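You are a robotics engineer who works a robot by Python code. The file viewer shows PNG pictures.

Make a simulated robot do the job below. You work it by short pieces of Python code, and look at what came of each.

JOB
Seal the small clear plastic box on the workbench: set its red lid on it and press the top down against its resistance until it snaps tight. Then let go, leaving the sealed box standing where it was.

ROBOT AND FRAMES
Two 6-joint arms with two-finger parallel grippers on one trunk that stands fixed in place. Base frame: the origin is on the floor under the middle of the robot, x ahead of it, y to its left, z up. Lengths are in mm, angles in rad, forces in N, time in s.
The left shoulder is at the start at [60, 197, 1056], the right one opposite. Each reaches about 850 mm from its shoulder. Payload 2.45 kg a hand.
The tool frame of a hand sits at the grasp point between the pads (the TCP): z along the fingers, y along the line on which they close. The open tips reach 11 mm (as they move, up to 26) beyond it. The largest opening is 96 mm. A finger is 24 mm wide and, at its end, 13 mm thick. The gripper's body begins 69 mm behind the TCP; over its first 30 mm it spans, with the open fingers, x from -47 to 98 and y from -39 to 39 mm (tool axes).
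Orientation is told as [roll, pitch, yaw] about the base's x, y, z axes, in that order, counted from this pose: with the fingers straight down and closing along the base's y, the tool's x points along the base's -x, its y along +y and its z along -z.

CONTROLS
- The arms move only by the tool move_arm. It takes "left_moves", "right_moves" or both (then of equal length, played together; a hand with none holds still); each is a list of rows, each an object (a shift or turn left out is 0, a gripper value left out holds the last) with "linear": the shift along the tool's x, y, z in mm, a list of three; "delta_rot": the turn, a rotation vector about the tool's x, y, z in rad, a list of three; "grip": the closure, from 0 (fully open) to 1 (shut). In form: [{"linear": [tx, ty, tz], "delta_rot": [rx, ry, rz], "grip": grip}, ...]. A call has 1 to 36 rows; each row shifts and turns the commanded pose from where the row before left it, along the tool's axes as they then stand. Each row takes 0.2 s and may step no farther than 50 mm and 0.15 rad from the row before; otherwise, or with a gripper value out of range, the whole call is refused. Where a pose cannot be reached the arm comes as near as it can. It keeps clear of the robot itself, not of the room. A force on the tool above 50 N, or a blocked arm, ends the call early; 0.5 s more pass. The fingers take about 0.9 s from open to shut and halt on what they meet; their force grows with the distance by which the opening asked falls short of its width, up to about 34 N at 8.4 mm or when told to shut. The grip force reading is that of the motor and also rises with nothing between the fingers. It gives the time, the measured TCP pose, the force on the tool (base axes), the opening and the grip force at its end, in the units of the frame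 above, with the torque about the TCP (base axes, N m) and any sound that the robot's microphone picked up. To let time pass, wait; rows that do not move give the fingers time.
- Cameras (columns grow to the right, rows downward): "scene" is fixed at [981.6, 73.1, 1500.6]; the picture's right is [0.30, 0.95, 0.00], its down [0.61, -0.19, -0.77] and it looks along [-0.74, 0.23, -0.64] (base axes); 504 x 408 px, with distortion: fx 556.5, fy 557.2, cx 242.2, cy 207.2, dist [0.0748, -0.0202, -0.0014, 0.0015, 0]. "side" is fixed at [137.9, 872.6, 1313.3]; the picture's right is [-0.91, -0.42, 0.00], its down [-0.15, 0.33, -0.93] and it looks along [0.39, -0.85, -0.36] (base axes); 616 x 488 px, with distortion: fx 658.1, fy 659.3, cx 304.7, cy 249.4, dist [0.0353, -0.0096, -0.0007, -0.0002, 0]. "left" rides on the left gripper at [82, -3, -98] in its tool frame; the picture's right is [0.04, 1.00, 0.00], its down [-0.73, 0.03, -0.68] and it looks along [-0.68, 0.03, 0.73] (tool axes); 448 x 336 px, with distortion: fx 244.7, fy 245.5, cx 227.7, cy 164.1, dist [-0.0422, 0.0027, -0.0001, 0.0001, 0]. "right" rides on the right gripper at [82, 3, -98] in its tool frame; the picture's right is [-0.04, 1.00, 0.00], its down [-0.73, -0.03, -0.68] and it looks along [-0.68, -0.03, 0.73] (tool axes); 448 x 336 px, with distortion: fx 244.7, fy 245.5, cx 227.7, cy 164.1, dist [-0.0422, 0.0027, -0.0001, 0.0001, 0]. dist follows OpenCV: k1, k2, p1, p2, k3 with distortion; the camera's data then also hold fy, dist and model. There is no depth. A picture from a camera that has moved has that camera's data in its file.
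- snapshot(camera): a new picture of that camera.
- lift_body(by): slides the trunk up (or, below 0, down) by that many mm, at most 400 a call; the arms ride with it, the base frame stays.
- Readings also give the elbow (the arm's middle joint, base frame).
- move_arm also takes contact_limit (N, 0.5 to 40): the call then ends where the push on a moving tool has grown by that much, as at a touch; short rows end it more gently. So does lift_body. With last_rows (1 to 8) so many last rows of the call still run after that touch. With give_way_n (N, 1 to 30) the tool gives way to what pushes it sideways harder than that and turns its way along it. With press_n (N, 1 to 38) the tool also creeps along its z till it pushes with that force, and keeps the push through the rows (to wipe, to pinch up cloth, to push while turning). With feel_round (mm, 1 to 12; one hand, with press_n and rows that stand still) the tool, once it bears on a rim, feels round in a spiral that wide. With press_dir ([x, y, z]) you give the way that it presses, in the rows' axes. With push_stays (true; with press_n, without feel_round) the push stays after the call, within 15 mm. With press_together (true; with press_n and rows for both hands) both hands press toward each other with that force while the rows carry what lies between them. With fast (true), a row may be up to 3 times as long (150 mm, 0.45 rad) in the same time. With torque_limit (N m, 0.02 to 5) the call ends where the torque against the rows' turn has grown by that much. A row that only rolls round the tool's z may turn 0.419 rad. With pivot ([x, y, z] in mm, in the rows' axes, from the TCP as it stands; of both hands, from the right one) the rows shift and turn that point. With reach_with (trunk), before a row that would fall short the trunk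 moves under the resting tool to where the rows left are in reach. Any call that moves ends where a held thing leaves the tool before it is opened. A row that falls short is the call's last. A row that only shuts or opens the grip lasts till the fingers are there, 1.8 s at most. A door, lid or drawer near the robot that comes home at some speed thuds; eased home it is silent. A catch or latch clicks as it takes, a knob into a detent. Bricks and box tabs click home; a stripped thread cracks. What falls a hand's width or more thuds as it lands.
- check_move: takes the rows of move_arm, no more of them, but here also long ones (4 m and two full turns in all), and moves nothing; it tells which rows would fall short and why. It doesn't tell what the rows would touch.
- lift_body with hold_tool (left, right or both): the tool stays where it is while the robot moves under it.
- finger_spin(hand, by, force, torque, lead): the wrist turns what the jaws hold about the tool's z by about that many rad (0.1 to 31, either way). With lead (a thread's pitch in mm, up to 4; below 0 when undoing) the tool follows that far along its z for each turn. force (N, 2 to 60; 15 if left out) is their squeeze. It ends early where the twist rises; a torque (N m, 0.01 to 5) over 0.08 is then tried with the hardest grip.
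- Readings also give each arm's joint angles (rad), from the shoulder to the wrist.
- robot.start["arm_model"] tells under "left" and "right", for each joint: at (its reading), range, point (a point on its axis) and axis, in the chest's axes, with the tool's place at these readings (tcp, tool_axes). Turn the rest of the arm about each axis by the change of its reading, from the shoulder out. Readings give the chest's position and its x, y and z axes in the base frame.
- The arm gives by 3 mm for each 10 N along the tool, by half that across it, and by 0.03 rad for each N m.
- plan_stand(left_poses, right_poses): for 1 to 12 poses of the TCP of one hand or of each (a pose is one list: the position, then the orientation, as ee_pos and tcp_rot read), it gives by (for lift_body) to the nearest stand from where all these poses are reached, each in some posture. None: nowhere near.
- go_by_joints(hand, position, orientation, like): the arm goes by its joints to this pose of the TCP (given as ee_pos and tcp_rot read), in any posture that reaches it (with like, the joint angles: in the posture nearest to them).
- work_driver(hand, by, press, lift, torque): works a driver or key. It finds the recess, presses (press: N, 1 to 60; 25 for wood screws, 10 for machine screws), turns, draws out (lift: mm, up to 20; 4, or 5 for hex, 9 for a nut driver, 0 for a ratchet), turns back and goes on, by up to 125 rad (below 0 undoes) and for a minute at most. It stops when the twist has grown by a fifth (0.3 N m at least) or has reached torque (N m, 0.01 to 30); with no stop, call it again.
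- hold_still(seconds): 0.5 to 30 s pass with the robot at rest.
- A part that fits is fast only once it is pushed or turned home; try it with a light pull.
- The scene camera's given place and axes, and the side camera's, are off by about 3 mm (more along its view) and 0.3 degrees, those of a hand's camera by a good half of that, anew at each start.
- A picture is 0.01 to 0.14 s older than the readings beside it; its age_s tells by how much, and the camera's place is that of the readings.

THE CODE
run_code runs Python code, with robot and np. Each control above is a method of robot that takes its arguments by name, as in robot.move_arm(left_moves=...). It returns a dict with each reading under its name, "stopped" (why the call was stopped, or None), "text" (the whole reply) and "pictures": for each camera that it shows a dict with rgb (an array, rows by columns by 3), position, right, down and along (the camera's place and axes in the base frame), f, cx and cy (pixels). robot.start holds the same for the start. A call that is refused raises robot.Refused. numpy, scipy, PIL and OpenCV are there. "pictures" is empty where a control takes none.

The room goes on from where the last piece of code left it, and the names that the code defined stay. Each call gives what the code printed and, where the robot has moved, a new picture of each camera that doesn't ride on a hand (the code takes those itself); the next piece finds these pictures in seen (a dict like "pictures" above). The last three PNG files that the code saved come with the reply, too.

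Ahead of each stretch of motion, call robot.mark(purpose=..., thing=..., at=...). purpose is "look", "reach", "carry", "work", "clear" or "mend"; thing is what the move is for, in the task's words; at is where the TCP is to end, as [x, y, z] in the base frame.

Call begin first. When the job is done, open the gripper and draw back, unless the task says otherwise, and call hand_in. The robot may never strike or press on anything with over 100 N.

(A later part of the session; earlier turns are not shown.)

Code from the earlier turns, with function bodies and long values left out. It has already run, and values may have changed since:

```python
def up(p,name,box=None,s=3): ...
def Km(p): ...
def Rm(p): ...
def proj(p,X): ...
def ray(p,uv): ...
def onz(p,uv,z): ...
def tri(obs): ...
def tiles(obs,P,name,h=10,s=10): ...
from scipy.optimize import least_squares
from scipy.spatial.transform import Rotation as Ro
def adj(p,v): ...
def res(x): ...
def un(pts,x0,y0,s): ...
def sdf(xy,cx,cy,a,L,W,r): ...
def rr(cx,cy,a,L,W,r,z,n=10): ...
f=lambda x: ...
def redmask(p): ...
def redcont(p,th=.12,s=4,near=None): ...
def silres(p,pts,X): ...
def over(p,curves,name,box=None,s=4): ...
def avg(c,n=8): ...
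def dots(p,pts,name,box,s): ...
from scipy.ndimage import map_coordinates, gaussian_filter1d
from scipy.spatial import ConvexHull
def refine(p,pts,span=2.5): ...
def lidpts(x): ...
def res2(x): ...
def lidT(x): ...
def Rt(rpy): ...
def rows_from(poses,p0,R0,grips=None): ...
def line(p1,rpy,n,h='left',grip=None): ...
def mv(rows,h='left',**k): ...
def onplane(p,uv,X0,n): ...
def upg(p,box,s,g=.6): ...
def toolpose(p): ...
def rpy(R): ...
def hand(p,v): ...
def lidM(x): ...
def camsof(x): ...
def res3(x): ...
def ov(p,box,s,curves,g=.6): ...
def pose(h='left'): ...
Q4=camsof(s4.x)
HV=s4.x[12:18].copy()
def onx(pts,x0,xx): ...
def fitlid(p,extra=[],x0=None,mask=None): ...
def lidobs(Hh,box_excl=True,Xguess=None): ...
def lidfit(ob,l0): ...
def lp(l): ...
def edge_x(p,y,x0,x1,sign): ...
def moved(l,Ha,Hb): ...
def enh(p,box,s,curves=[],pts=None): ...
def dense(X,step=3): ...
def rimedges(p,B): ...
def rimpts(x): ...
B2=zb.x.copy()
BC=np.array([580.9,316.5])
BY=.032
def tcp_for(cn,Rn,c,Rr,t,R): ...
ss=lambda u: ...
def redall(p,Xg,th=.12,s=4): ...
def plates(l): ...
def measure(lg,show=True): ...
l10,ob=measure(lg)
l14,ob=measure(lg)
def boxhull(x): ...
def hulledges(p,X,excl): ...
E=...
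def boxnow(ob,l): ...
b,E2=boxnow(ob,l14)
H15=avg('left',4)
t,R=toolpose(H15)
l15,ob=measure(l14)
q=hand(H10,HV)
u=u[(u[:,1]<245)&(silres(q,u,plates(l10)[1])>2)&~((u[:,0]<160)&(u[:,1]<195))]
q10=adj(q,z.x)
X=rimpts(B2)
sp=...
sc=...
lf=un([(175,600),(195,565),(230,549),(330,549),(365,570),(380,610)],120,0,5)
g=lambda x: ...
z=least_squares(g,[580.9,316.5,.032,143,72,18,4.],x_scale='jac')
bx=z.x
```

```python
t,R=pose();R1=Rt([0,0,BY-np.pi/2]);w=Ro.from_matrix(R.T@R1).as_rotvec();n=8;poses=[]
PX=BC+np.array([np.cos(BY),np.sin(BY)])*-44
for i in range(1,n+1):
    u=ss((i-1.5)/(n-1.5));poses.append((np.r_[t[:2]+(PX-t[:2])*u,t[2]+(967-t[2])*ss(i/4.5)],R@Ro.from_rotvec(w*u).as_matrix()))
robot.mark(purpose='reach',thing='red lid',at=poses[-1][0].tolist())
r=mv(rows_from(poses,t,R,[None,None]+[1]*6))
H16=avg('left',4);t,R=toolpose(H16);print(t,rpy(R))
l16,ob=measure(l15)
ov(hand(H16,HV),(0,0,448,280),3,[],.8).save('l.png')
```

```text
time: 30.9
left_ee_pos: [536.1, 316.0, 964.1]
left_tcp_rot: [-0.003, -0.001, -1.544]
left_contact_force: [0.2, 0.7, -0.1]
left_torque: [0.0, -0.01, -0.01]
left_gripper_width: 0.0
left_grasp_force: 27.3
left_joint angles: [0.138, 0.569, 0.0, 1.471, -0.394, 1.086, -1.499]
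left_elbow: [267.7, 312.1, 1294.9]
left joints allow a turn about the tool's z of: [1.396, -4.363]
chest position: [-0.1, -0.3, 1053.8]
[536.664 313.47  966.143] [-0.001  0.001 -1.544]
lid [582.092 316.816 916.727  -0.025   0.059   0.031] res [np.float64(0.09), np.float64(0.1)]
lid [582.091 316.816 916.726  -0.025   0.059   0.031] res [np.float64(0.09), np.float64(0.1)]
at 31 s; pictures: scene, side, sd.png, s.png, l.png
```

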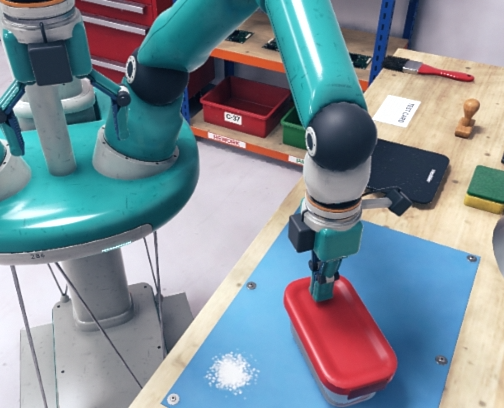

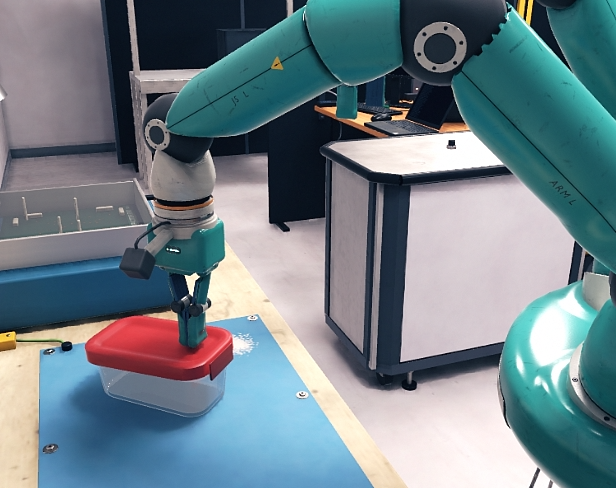

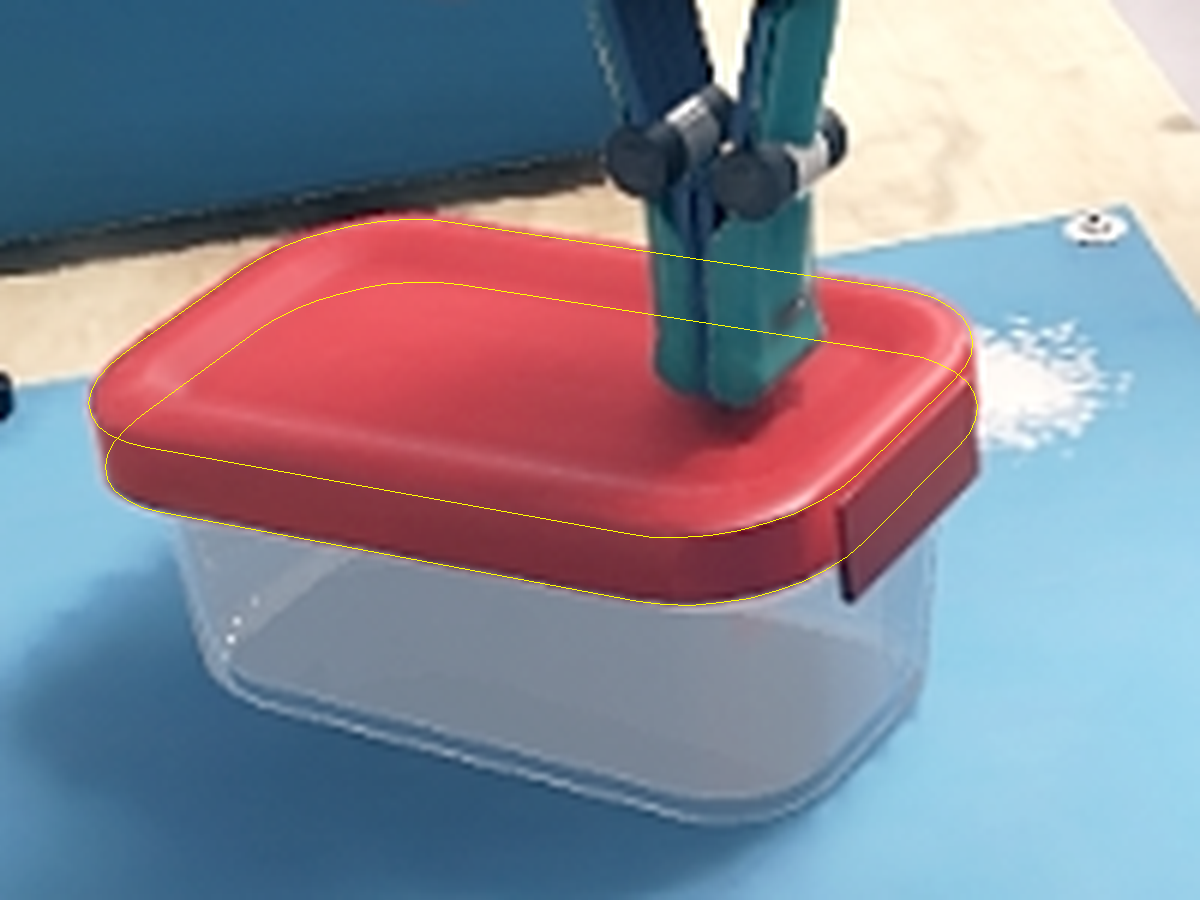

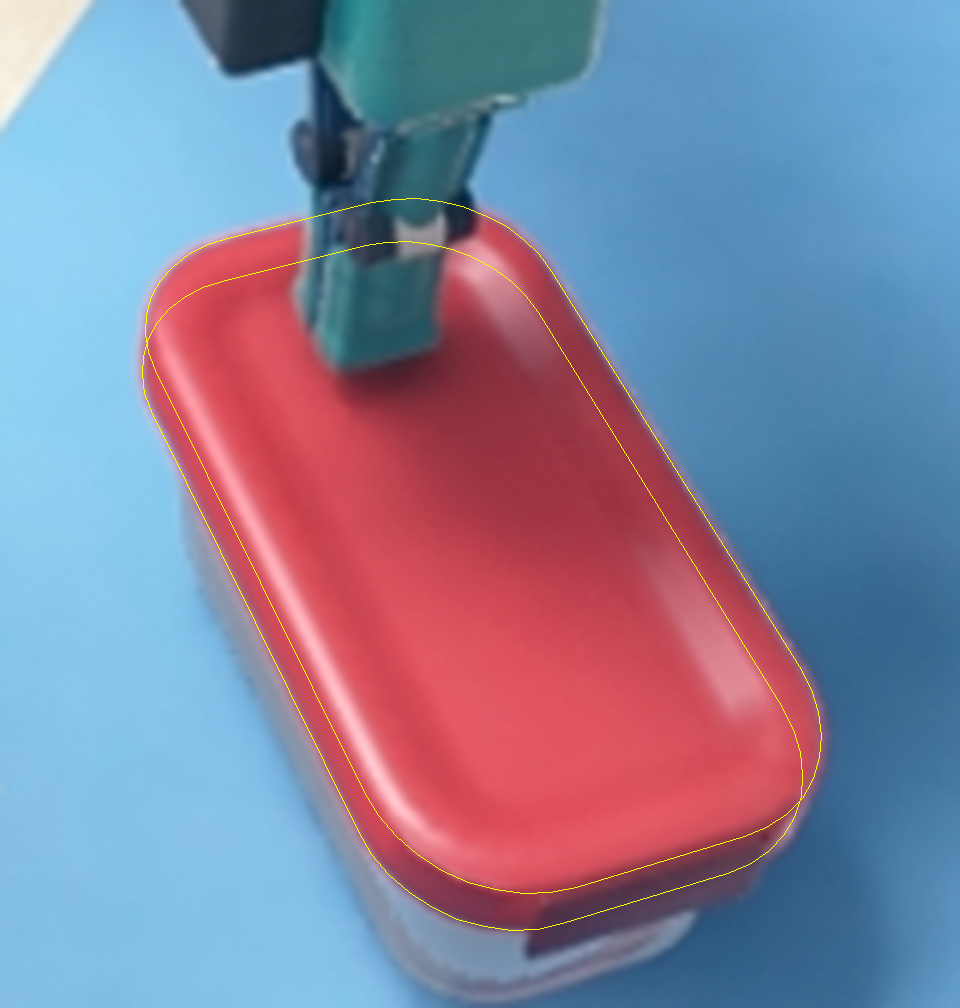

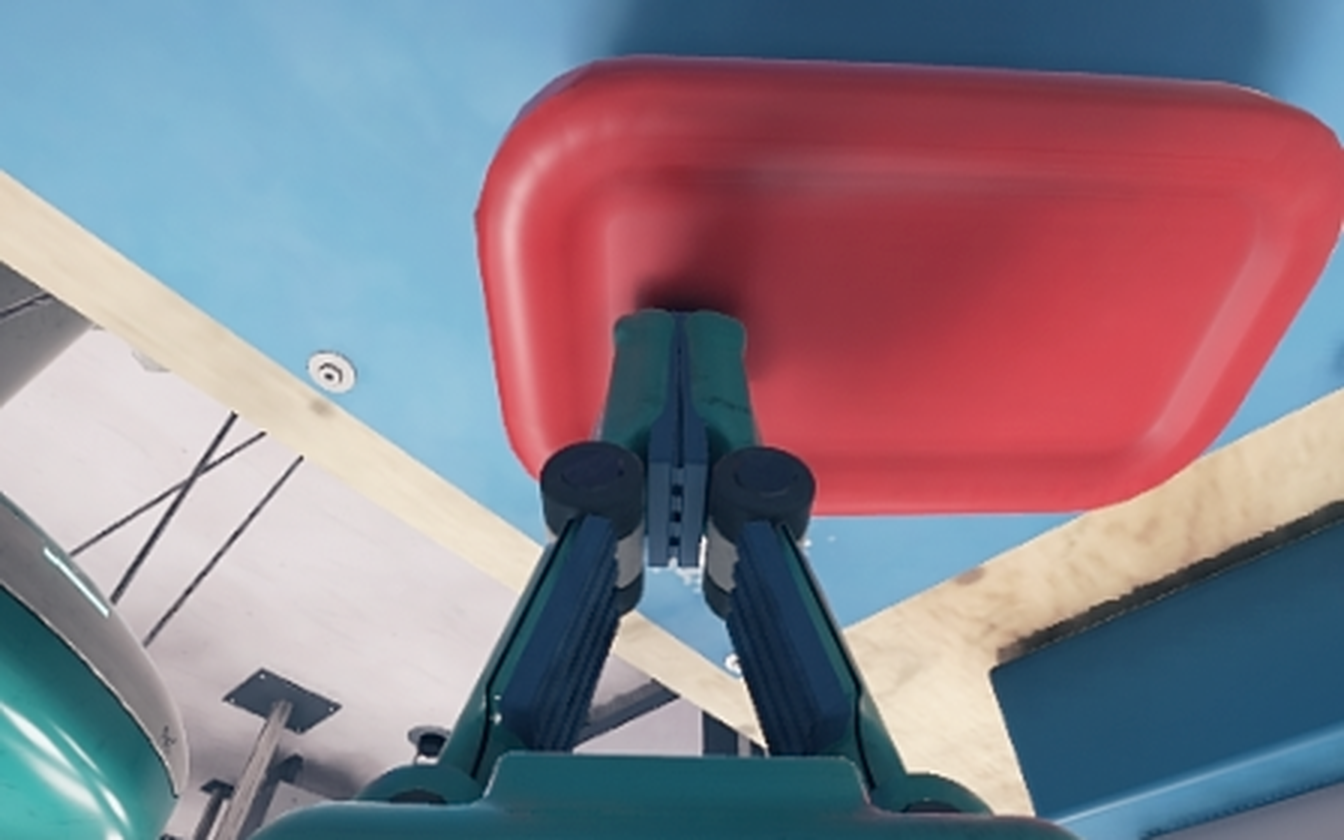

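```python
t,R=pose();poses=[];PX=BC+[7,1]
for i in range(1,7):
    u=ss(i/6);poses.append((np.r_[t[:2]+(PX-t[:2])*u,t[2]-5*ss((i-2)/4)],R))
robot.mark(purpose='reach',thing='red lid',at=[PX[0],PX[1],956])
r=robot.move_arm(left_moves=rows_from(poses,t,R));print(r['stopped'],r['left_contact_force'])
r=mv([{'linear':[0,0,1.5]}]*8,contact_limit=2.5)
t,R=pose();print(t,rpy(R));l17,ob=measure(l16,False)
robot.mark(purpose='work',thing='red lid',at=(t+[-5,-1,-2]).tolist())
r=mv([{'linear':[-.25,-1.25,0]}]*4,press_n=2)
H18=avg('left',4);t,R=toolpose(H18);print(t,rpy(R))
l18,ob=measure(l17)
ov(hand(H18,HV),(0,0,448,280),3,[],.8).save('l.png')
```

```text
None [0.1, -1.0, -0.7]
time: 34.1
left_ee_pos: [588.1, 319.8, 956.5]
left_tcp_rot: [-0.003, -0.001, -1.544]
left_contact_force: [-0.7, 0.2, 0.3]
left_torque: [-0.01, 0.02, -0.01]
left_gripper_width: 0.0
left_grasp_force: 27.8
left_joint angles: [0.138, 0.744, 0.0, 1.176, -0.374, 1.199, -1.548]
left_elbow: [310.9, 303.5, 1255.3]
left joints allow a turn about the tool's z of: [1.396, -4.538]
chest position: [-0.3, -0.3, 1053.8]
stopped in row 5 (left hand): the force on the tool changed by as much as was asked; the commanded pose now lies on the row's line, as far along as the tool got
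[587.616 318.649 957.525] [-0.003 -0.002 -1.543]
lid [582.295 316.955 916.657  -0.024   0.059   0.032] res [np.float64(0.12), np.float64(0.09)]
lid [582.294 316.955 916.656  -0.024   0.059   0.032] res [np.float64(0.11), np.float64(0.09)]
time: 35.4
left_ee_pos: [583.7, 319.5, 954.5]
left_tcp_rot: [-0.003, -0.001, -1.544]
left_contact_force: [0.6, -0.1, -0.6]
left_torque: [-0.02, 0.03, 0.0]
left_gripper_width: 0.0
left_grasp_force: 27.8
left_joint angles: [0.138, 0.728, 0.0, 1.211, -0.377, 1.18, -1.541]
left_elbow: [305.7, 306.2, 1256.3]
left joints allow a turn about the tool's z of: [1.396, -4.538]
chest position: [-0.0, -0.3, 1053.8]
[584.47  317.609 954.261] [-0.002 -0.002 -1.543]
lid [581.251 316.154 912.712  -0.002   0.      0.035] res [np.float64(0.08), np.float64(0.11)]
lid [581.141 316.142 912.682  -0.001  -0.      0.036] res [np.float64(0.1), np.float64(0.08)]
at 35 s; pictures: scene, side, sd.png, s.png, l.png
```

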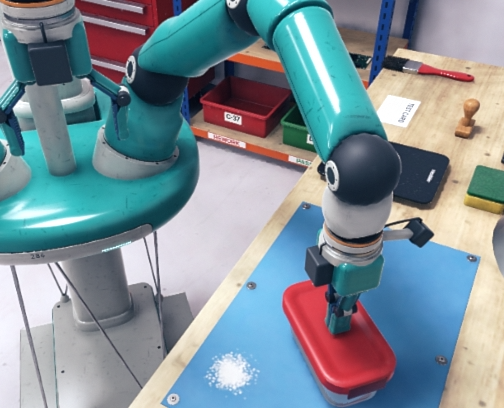

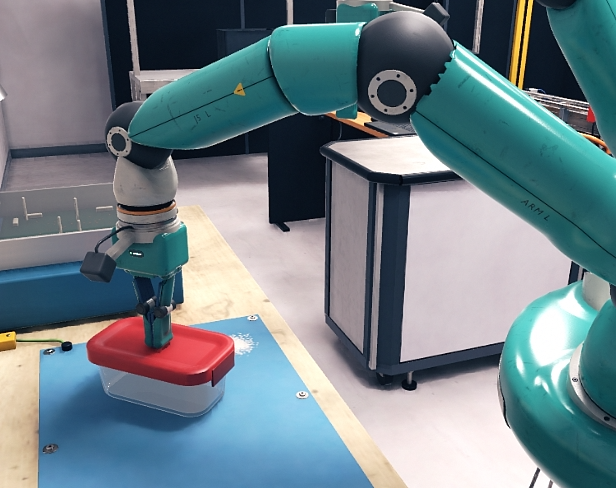

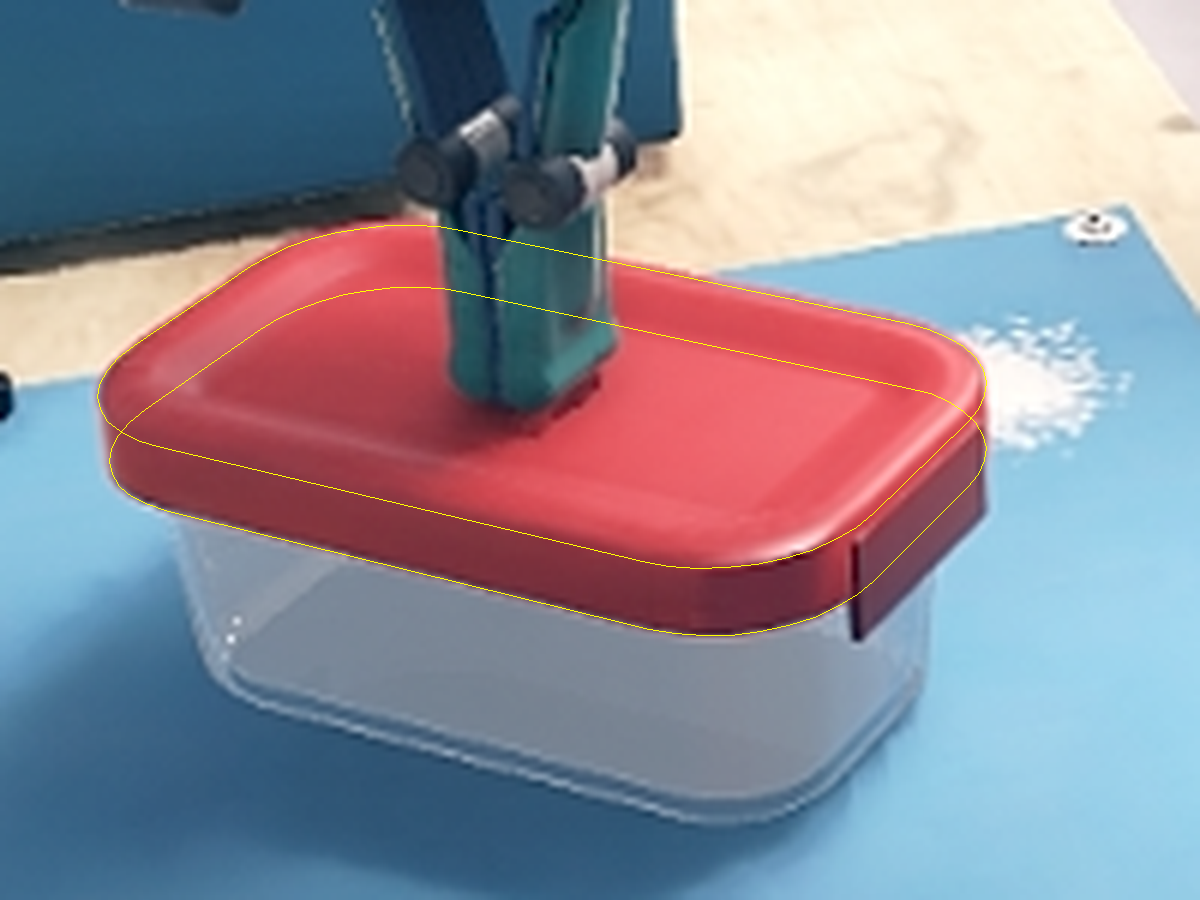

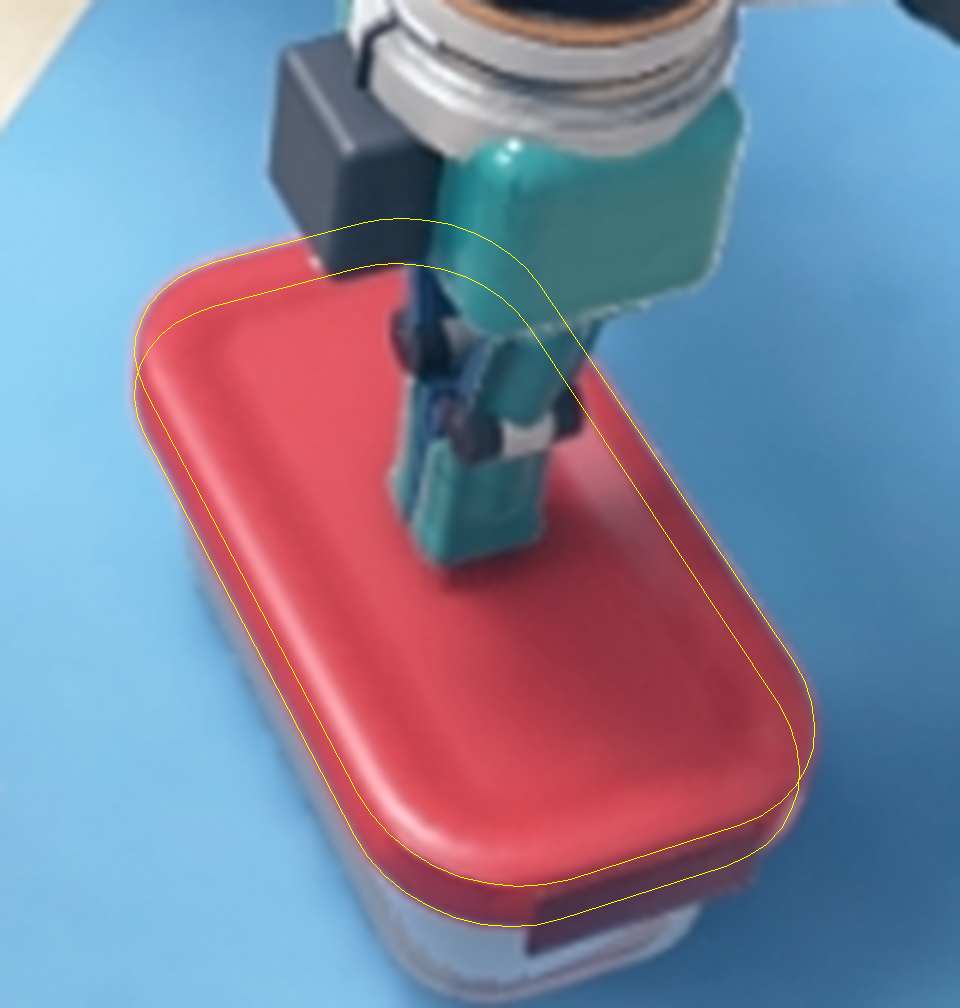

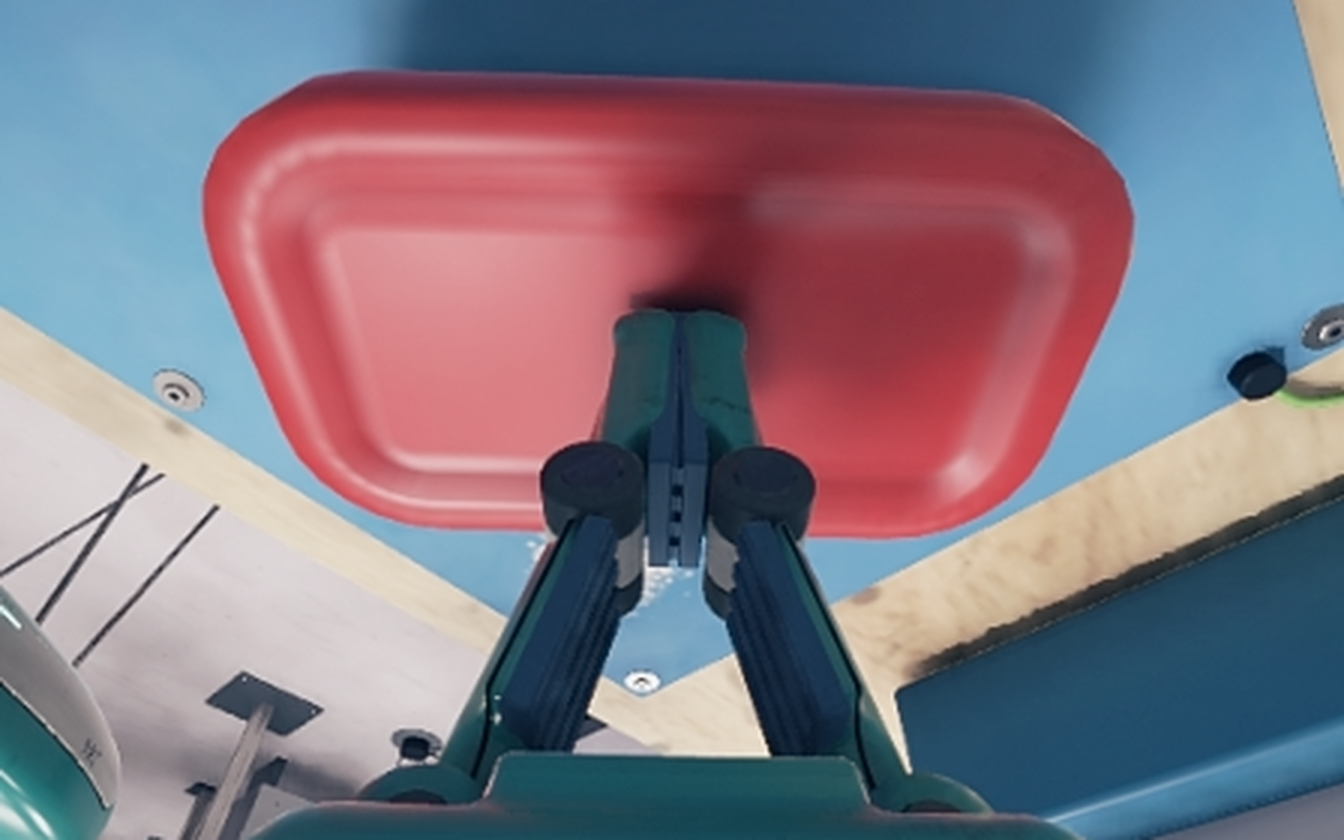

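```python
robot.mark(purpose='work',thing='red lid',at=[583,317,949])
r=mv([{'linear':[0,0,0]}]*8,press_n=32)
H19=avg('left',4);t,R=toolpose(H19);print(t,rpy(R))
lg=l18.copy();lg[6]-=1.5
l19,ob=measure(lg)
ov(hand(H19,HV),(0,0,448,280),3,[],.8).save('l.png')
```

```text
time: 37.1
left_ee_pos: [583.1, 318.7, 949.4]
left_tcp_rot: [0.014, 0.002, -1.542]
left_contact_force: [-2.7, 2.1, 30.2]
left_mean force: [-1.9, 1.44, 21.94]
left_torque: [0.03, 0.08, -0.04]
left_gripper_width: 0.0
left_grasp_force: 28.1
left_joint angles: [0.143, 0.731, 0.0, 1.225, -0.382, 1.148, -1.536]
left_elbow: [305.0, 308.4, 1254.3]
left joints allow a turn about the tool's z of: [1.396, -4.538]
chest position: [-2.0, -0.8, 1052.8]
heard: snap
[583.533 319.111 949.87 ] [ 0.014  0.005 -1.543]
lid [581.596 316.317 911.333  -0.001   0.      0.036] res [np.float64(0.08), np.float64(0.1)]
lid [581.598 316.317 911.333  -0.001   0.      0.036] res [np.float64(0.08), np.float64(0.1)]
at 37 s; pictures: scene, side, sd.png, s.png, l.png
```

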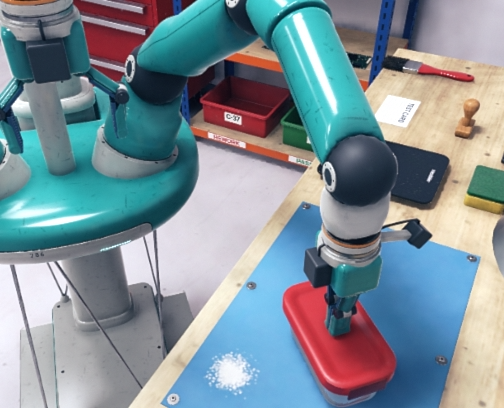

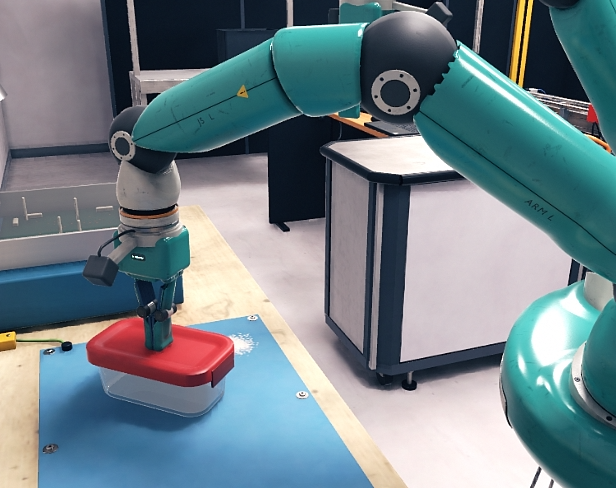

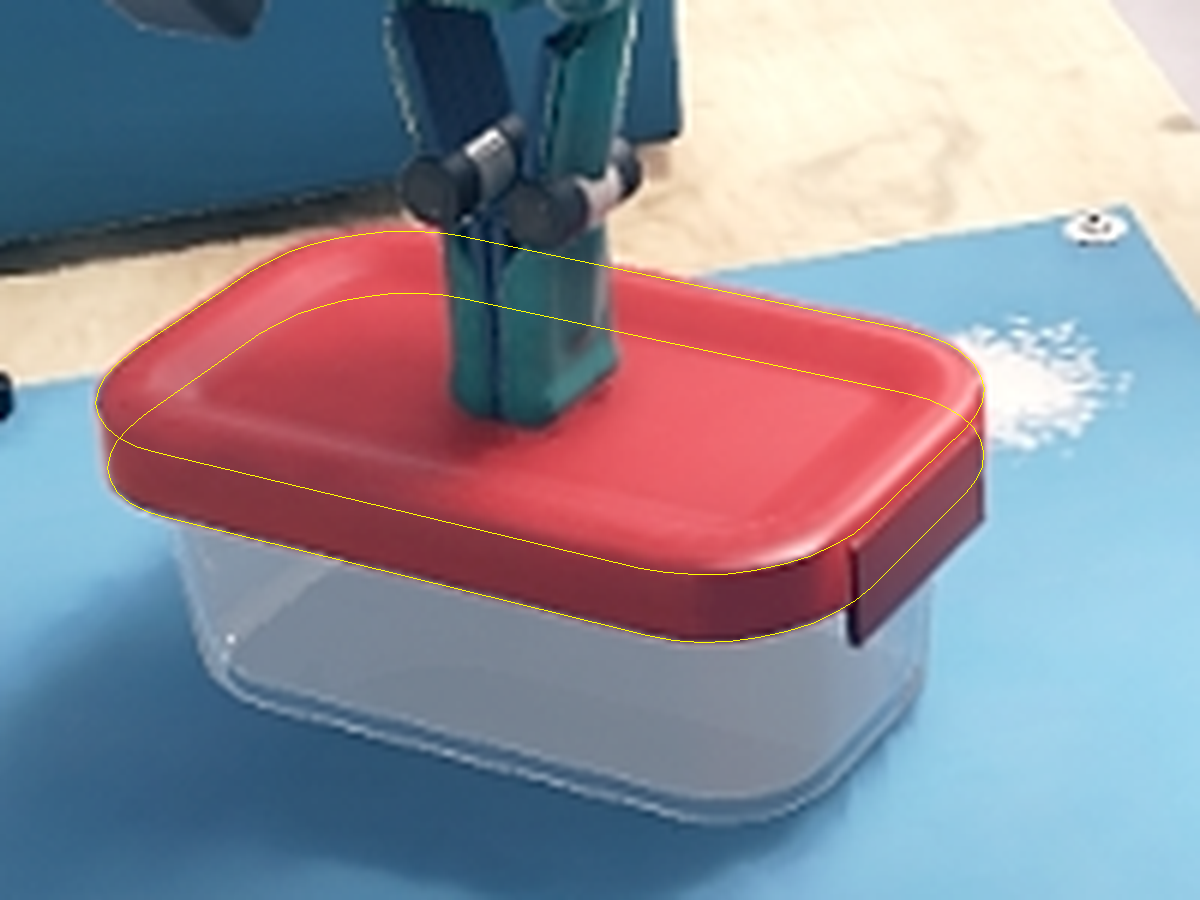

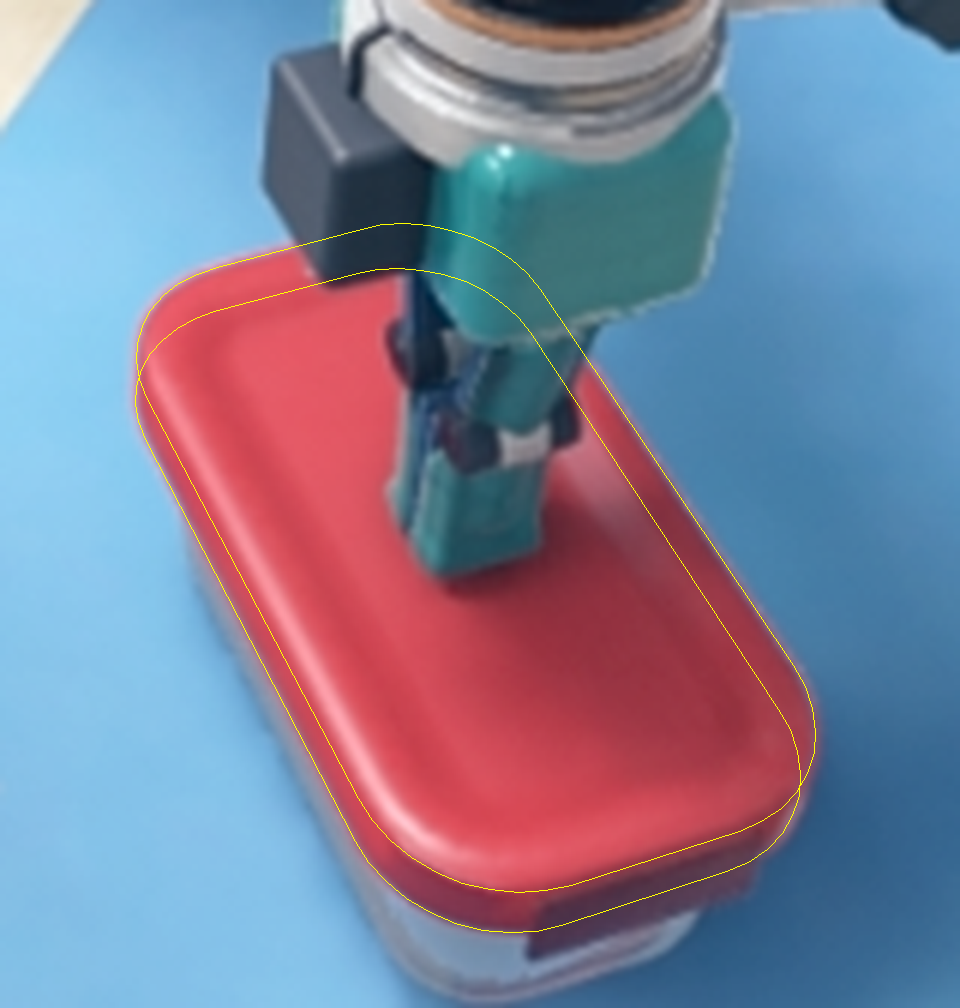

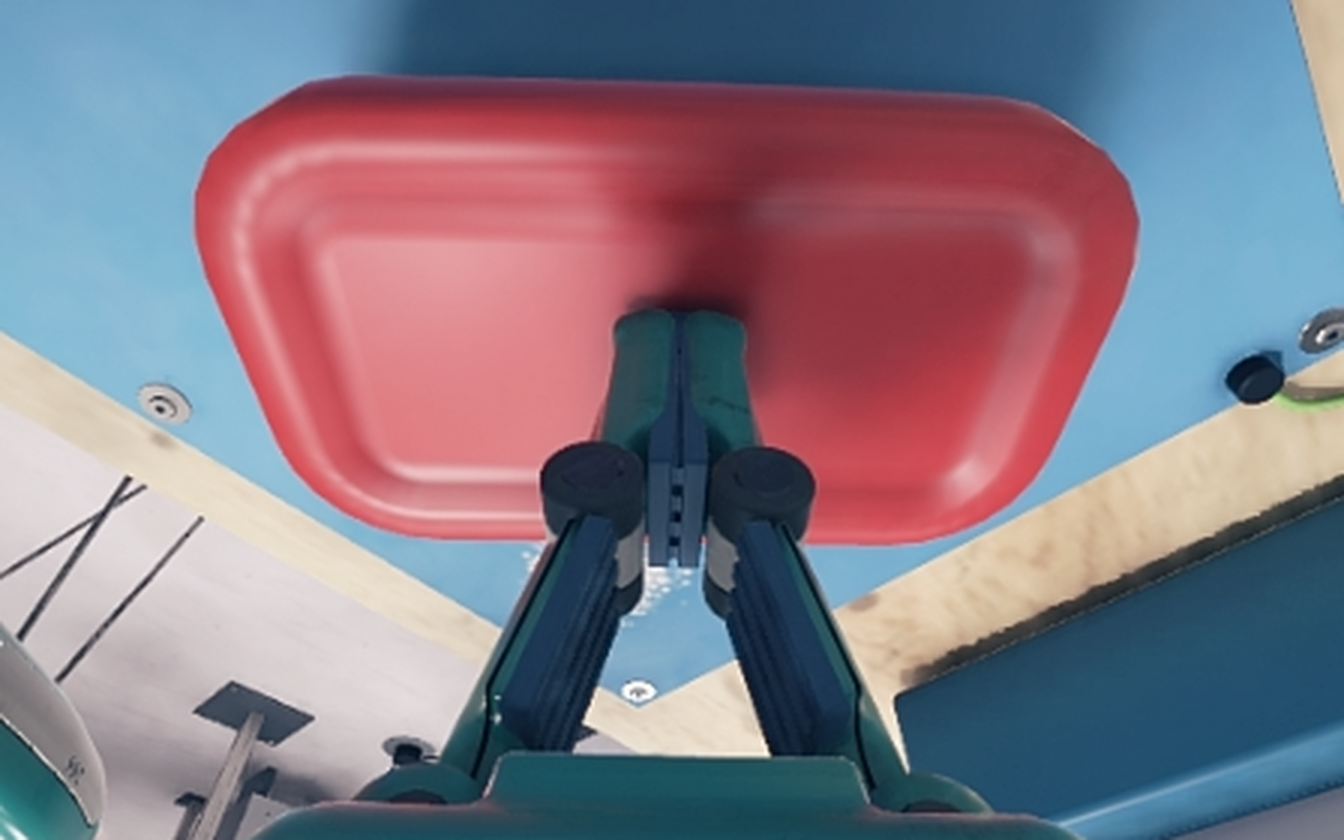

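```python
t,R=pose();n=9;poses=[]
for i in range(1,n+1):
    poses.append((t+np.array([-70,15,0])*ss((i-2)/7)+np.array([0,0,125])*ss(i/9),R))
robot.mark(purpose='clear',thing='sealed box',at=poses[-1][0].tolist())
r=mv(rows_from(poses,t,R,[None,None]+[0]*7))
H20=avg('left',4)
l20,ob=measure(l19)
ov(ob[1][0],(70,280,270,430),6,[boxhull(bx)[40:80]],.9).save('sd.png')
ov(hand(H20,HV),(0,0,448,280),3,[],.8).save('l.png')
```

```text
time: 39.2
left_ee_pos: [514.1, 333.1, 1058.2]
left_tcp_rot: [0.001, 0.001, -1.543]
left_contact_force: [0.2, 0.9, 1.0]
left_torque: [-0.02, -0.03, -0.04]
left_gripper_width: 95.4
left_grasp_force: 0.1
left_joint angles: [0.113, 0.426, 0.0, 1.379, -0.361, 1.311, -1.566]
left_elbow: [227.9, 314.9, 1321.5]
left joints allow a turn about the tool's z of: [1.396, -4.538]
chest position: [0.4, -0.8, 1055.0]
lid [581.568 316.321 911.491  -0.001   0.      0.037] res [np.float64(0.07), np.float64(0.09)]
lid [581.574 316.322 911.492  -0.001   0.      0.037] res [np.float64(0.08), np.float64(0.09)]
at 39 s; pictures: scene, side, s.png, sd.png, l.png
```

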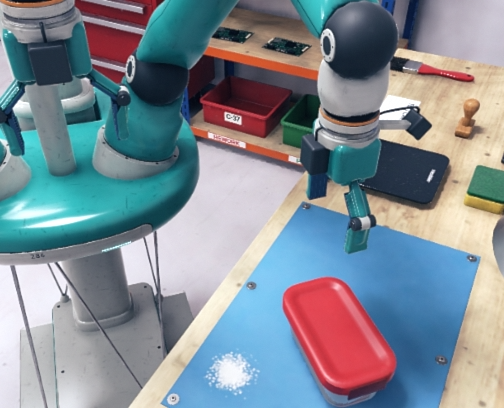

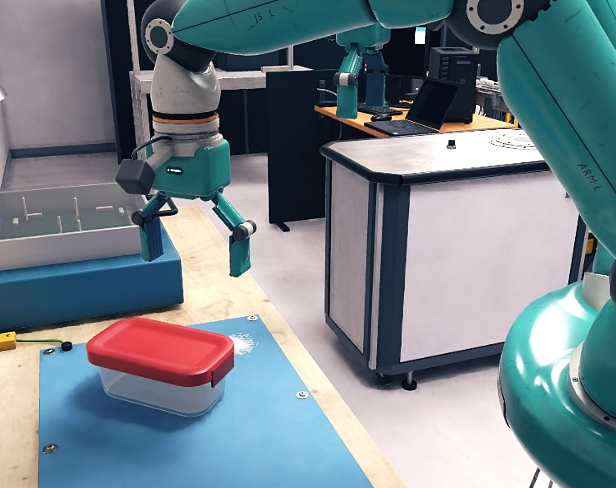

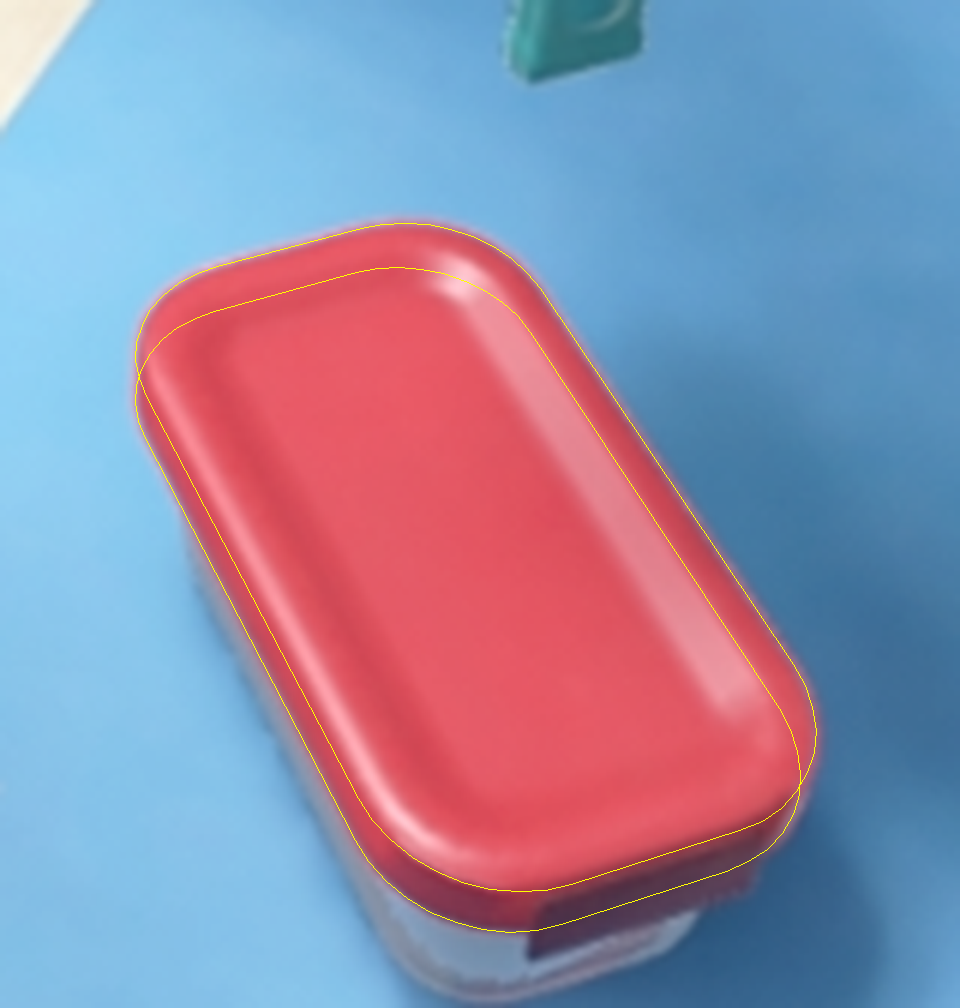

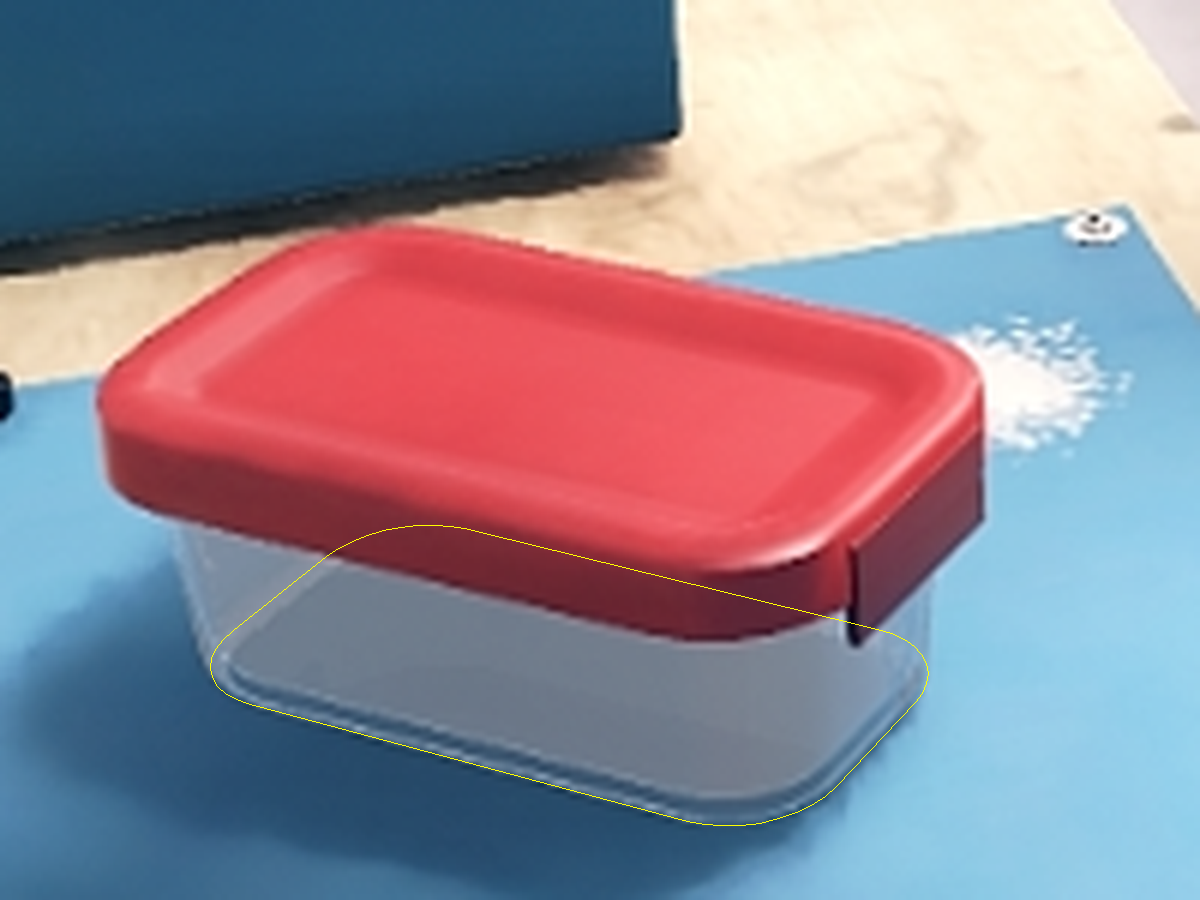

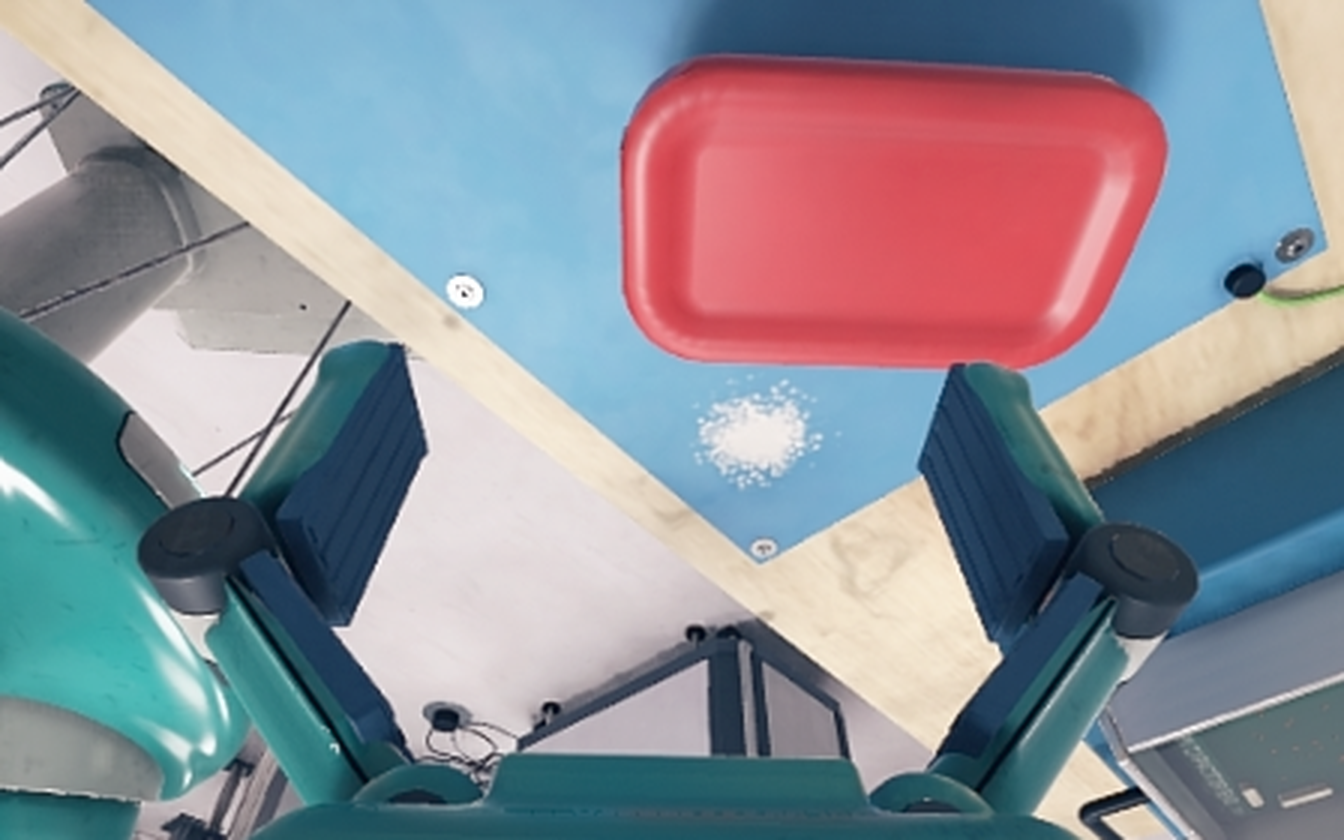

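Request:
hand_in()

```text
Handed in.
```

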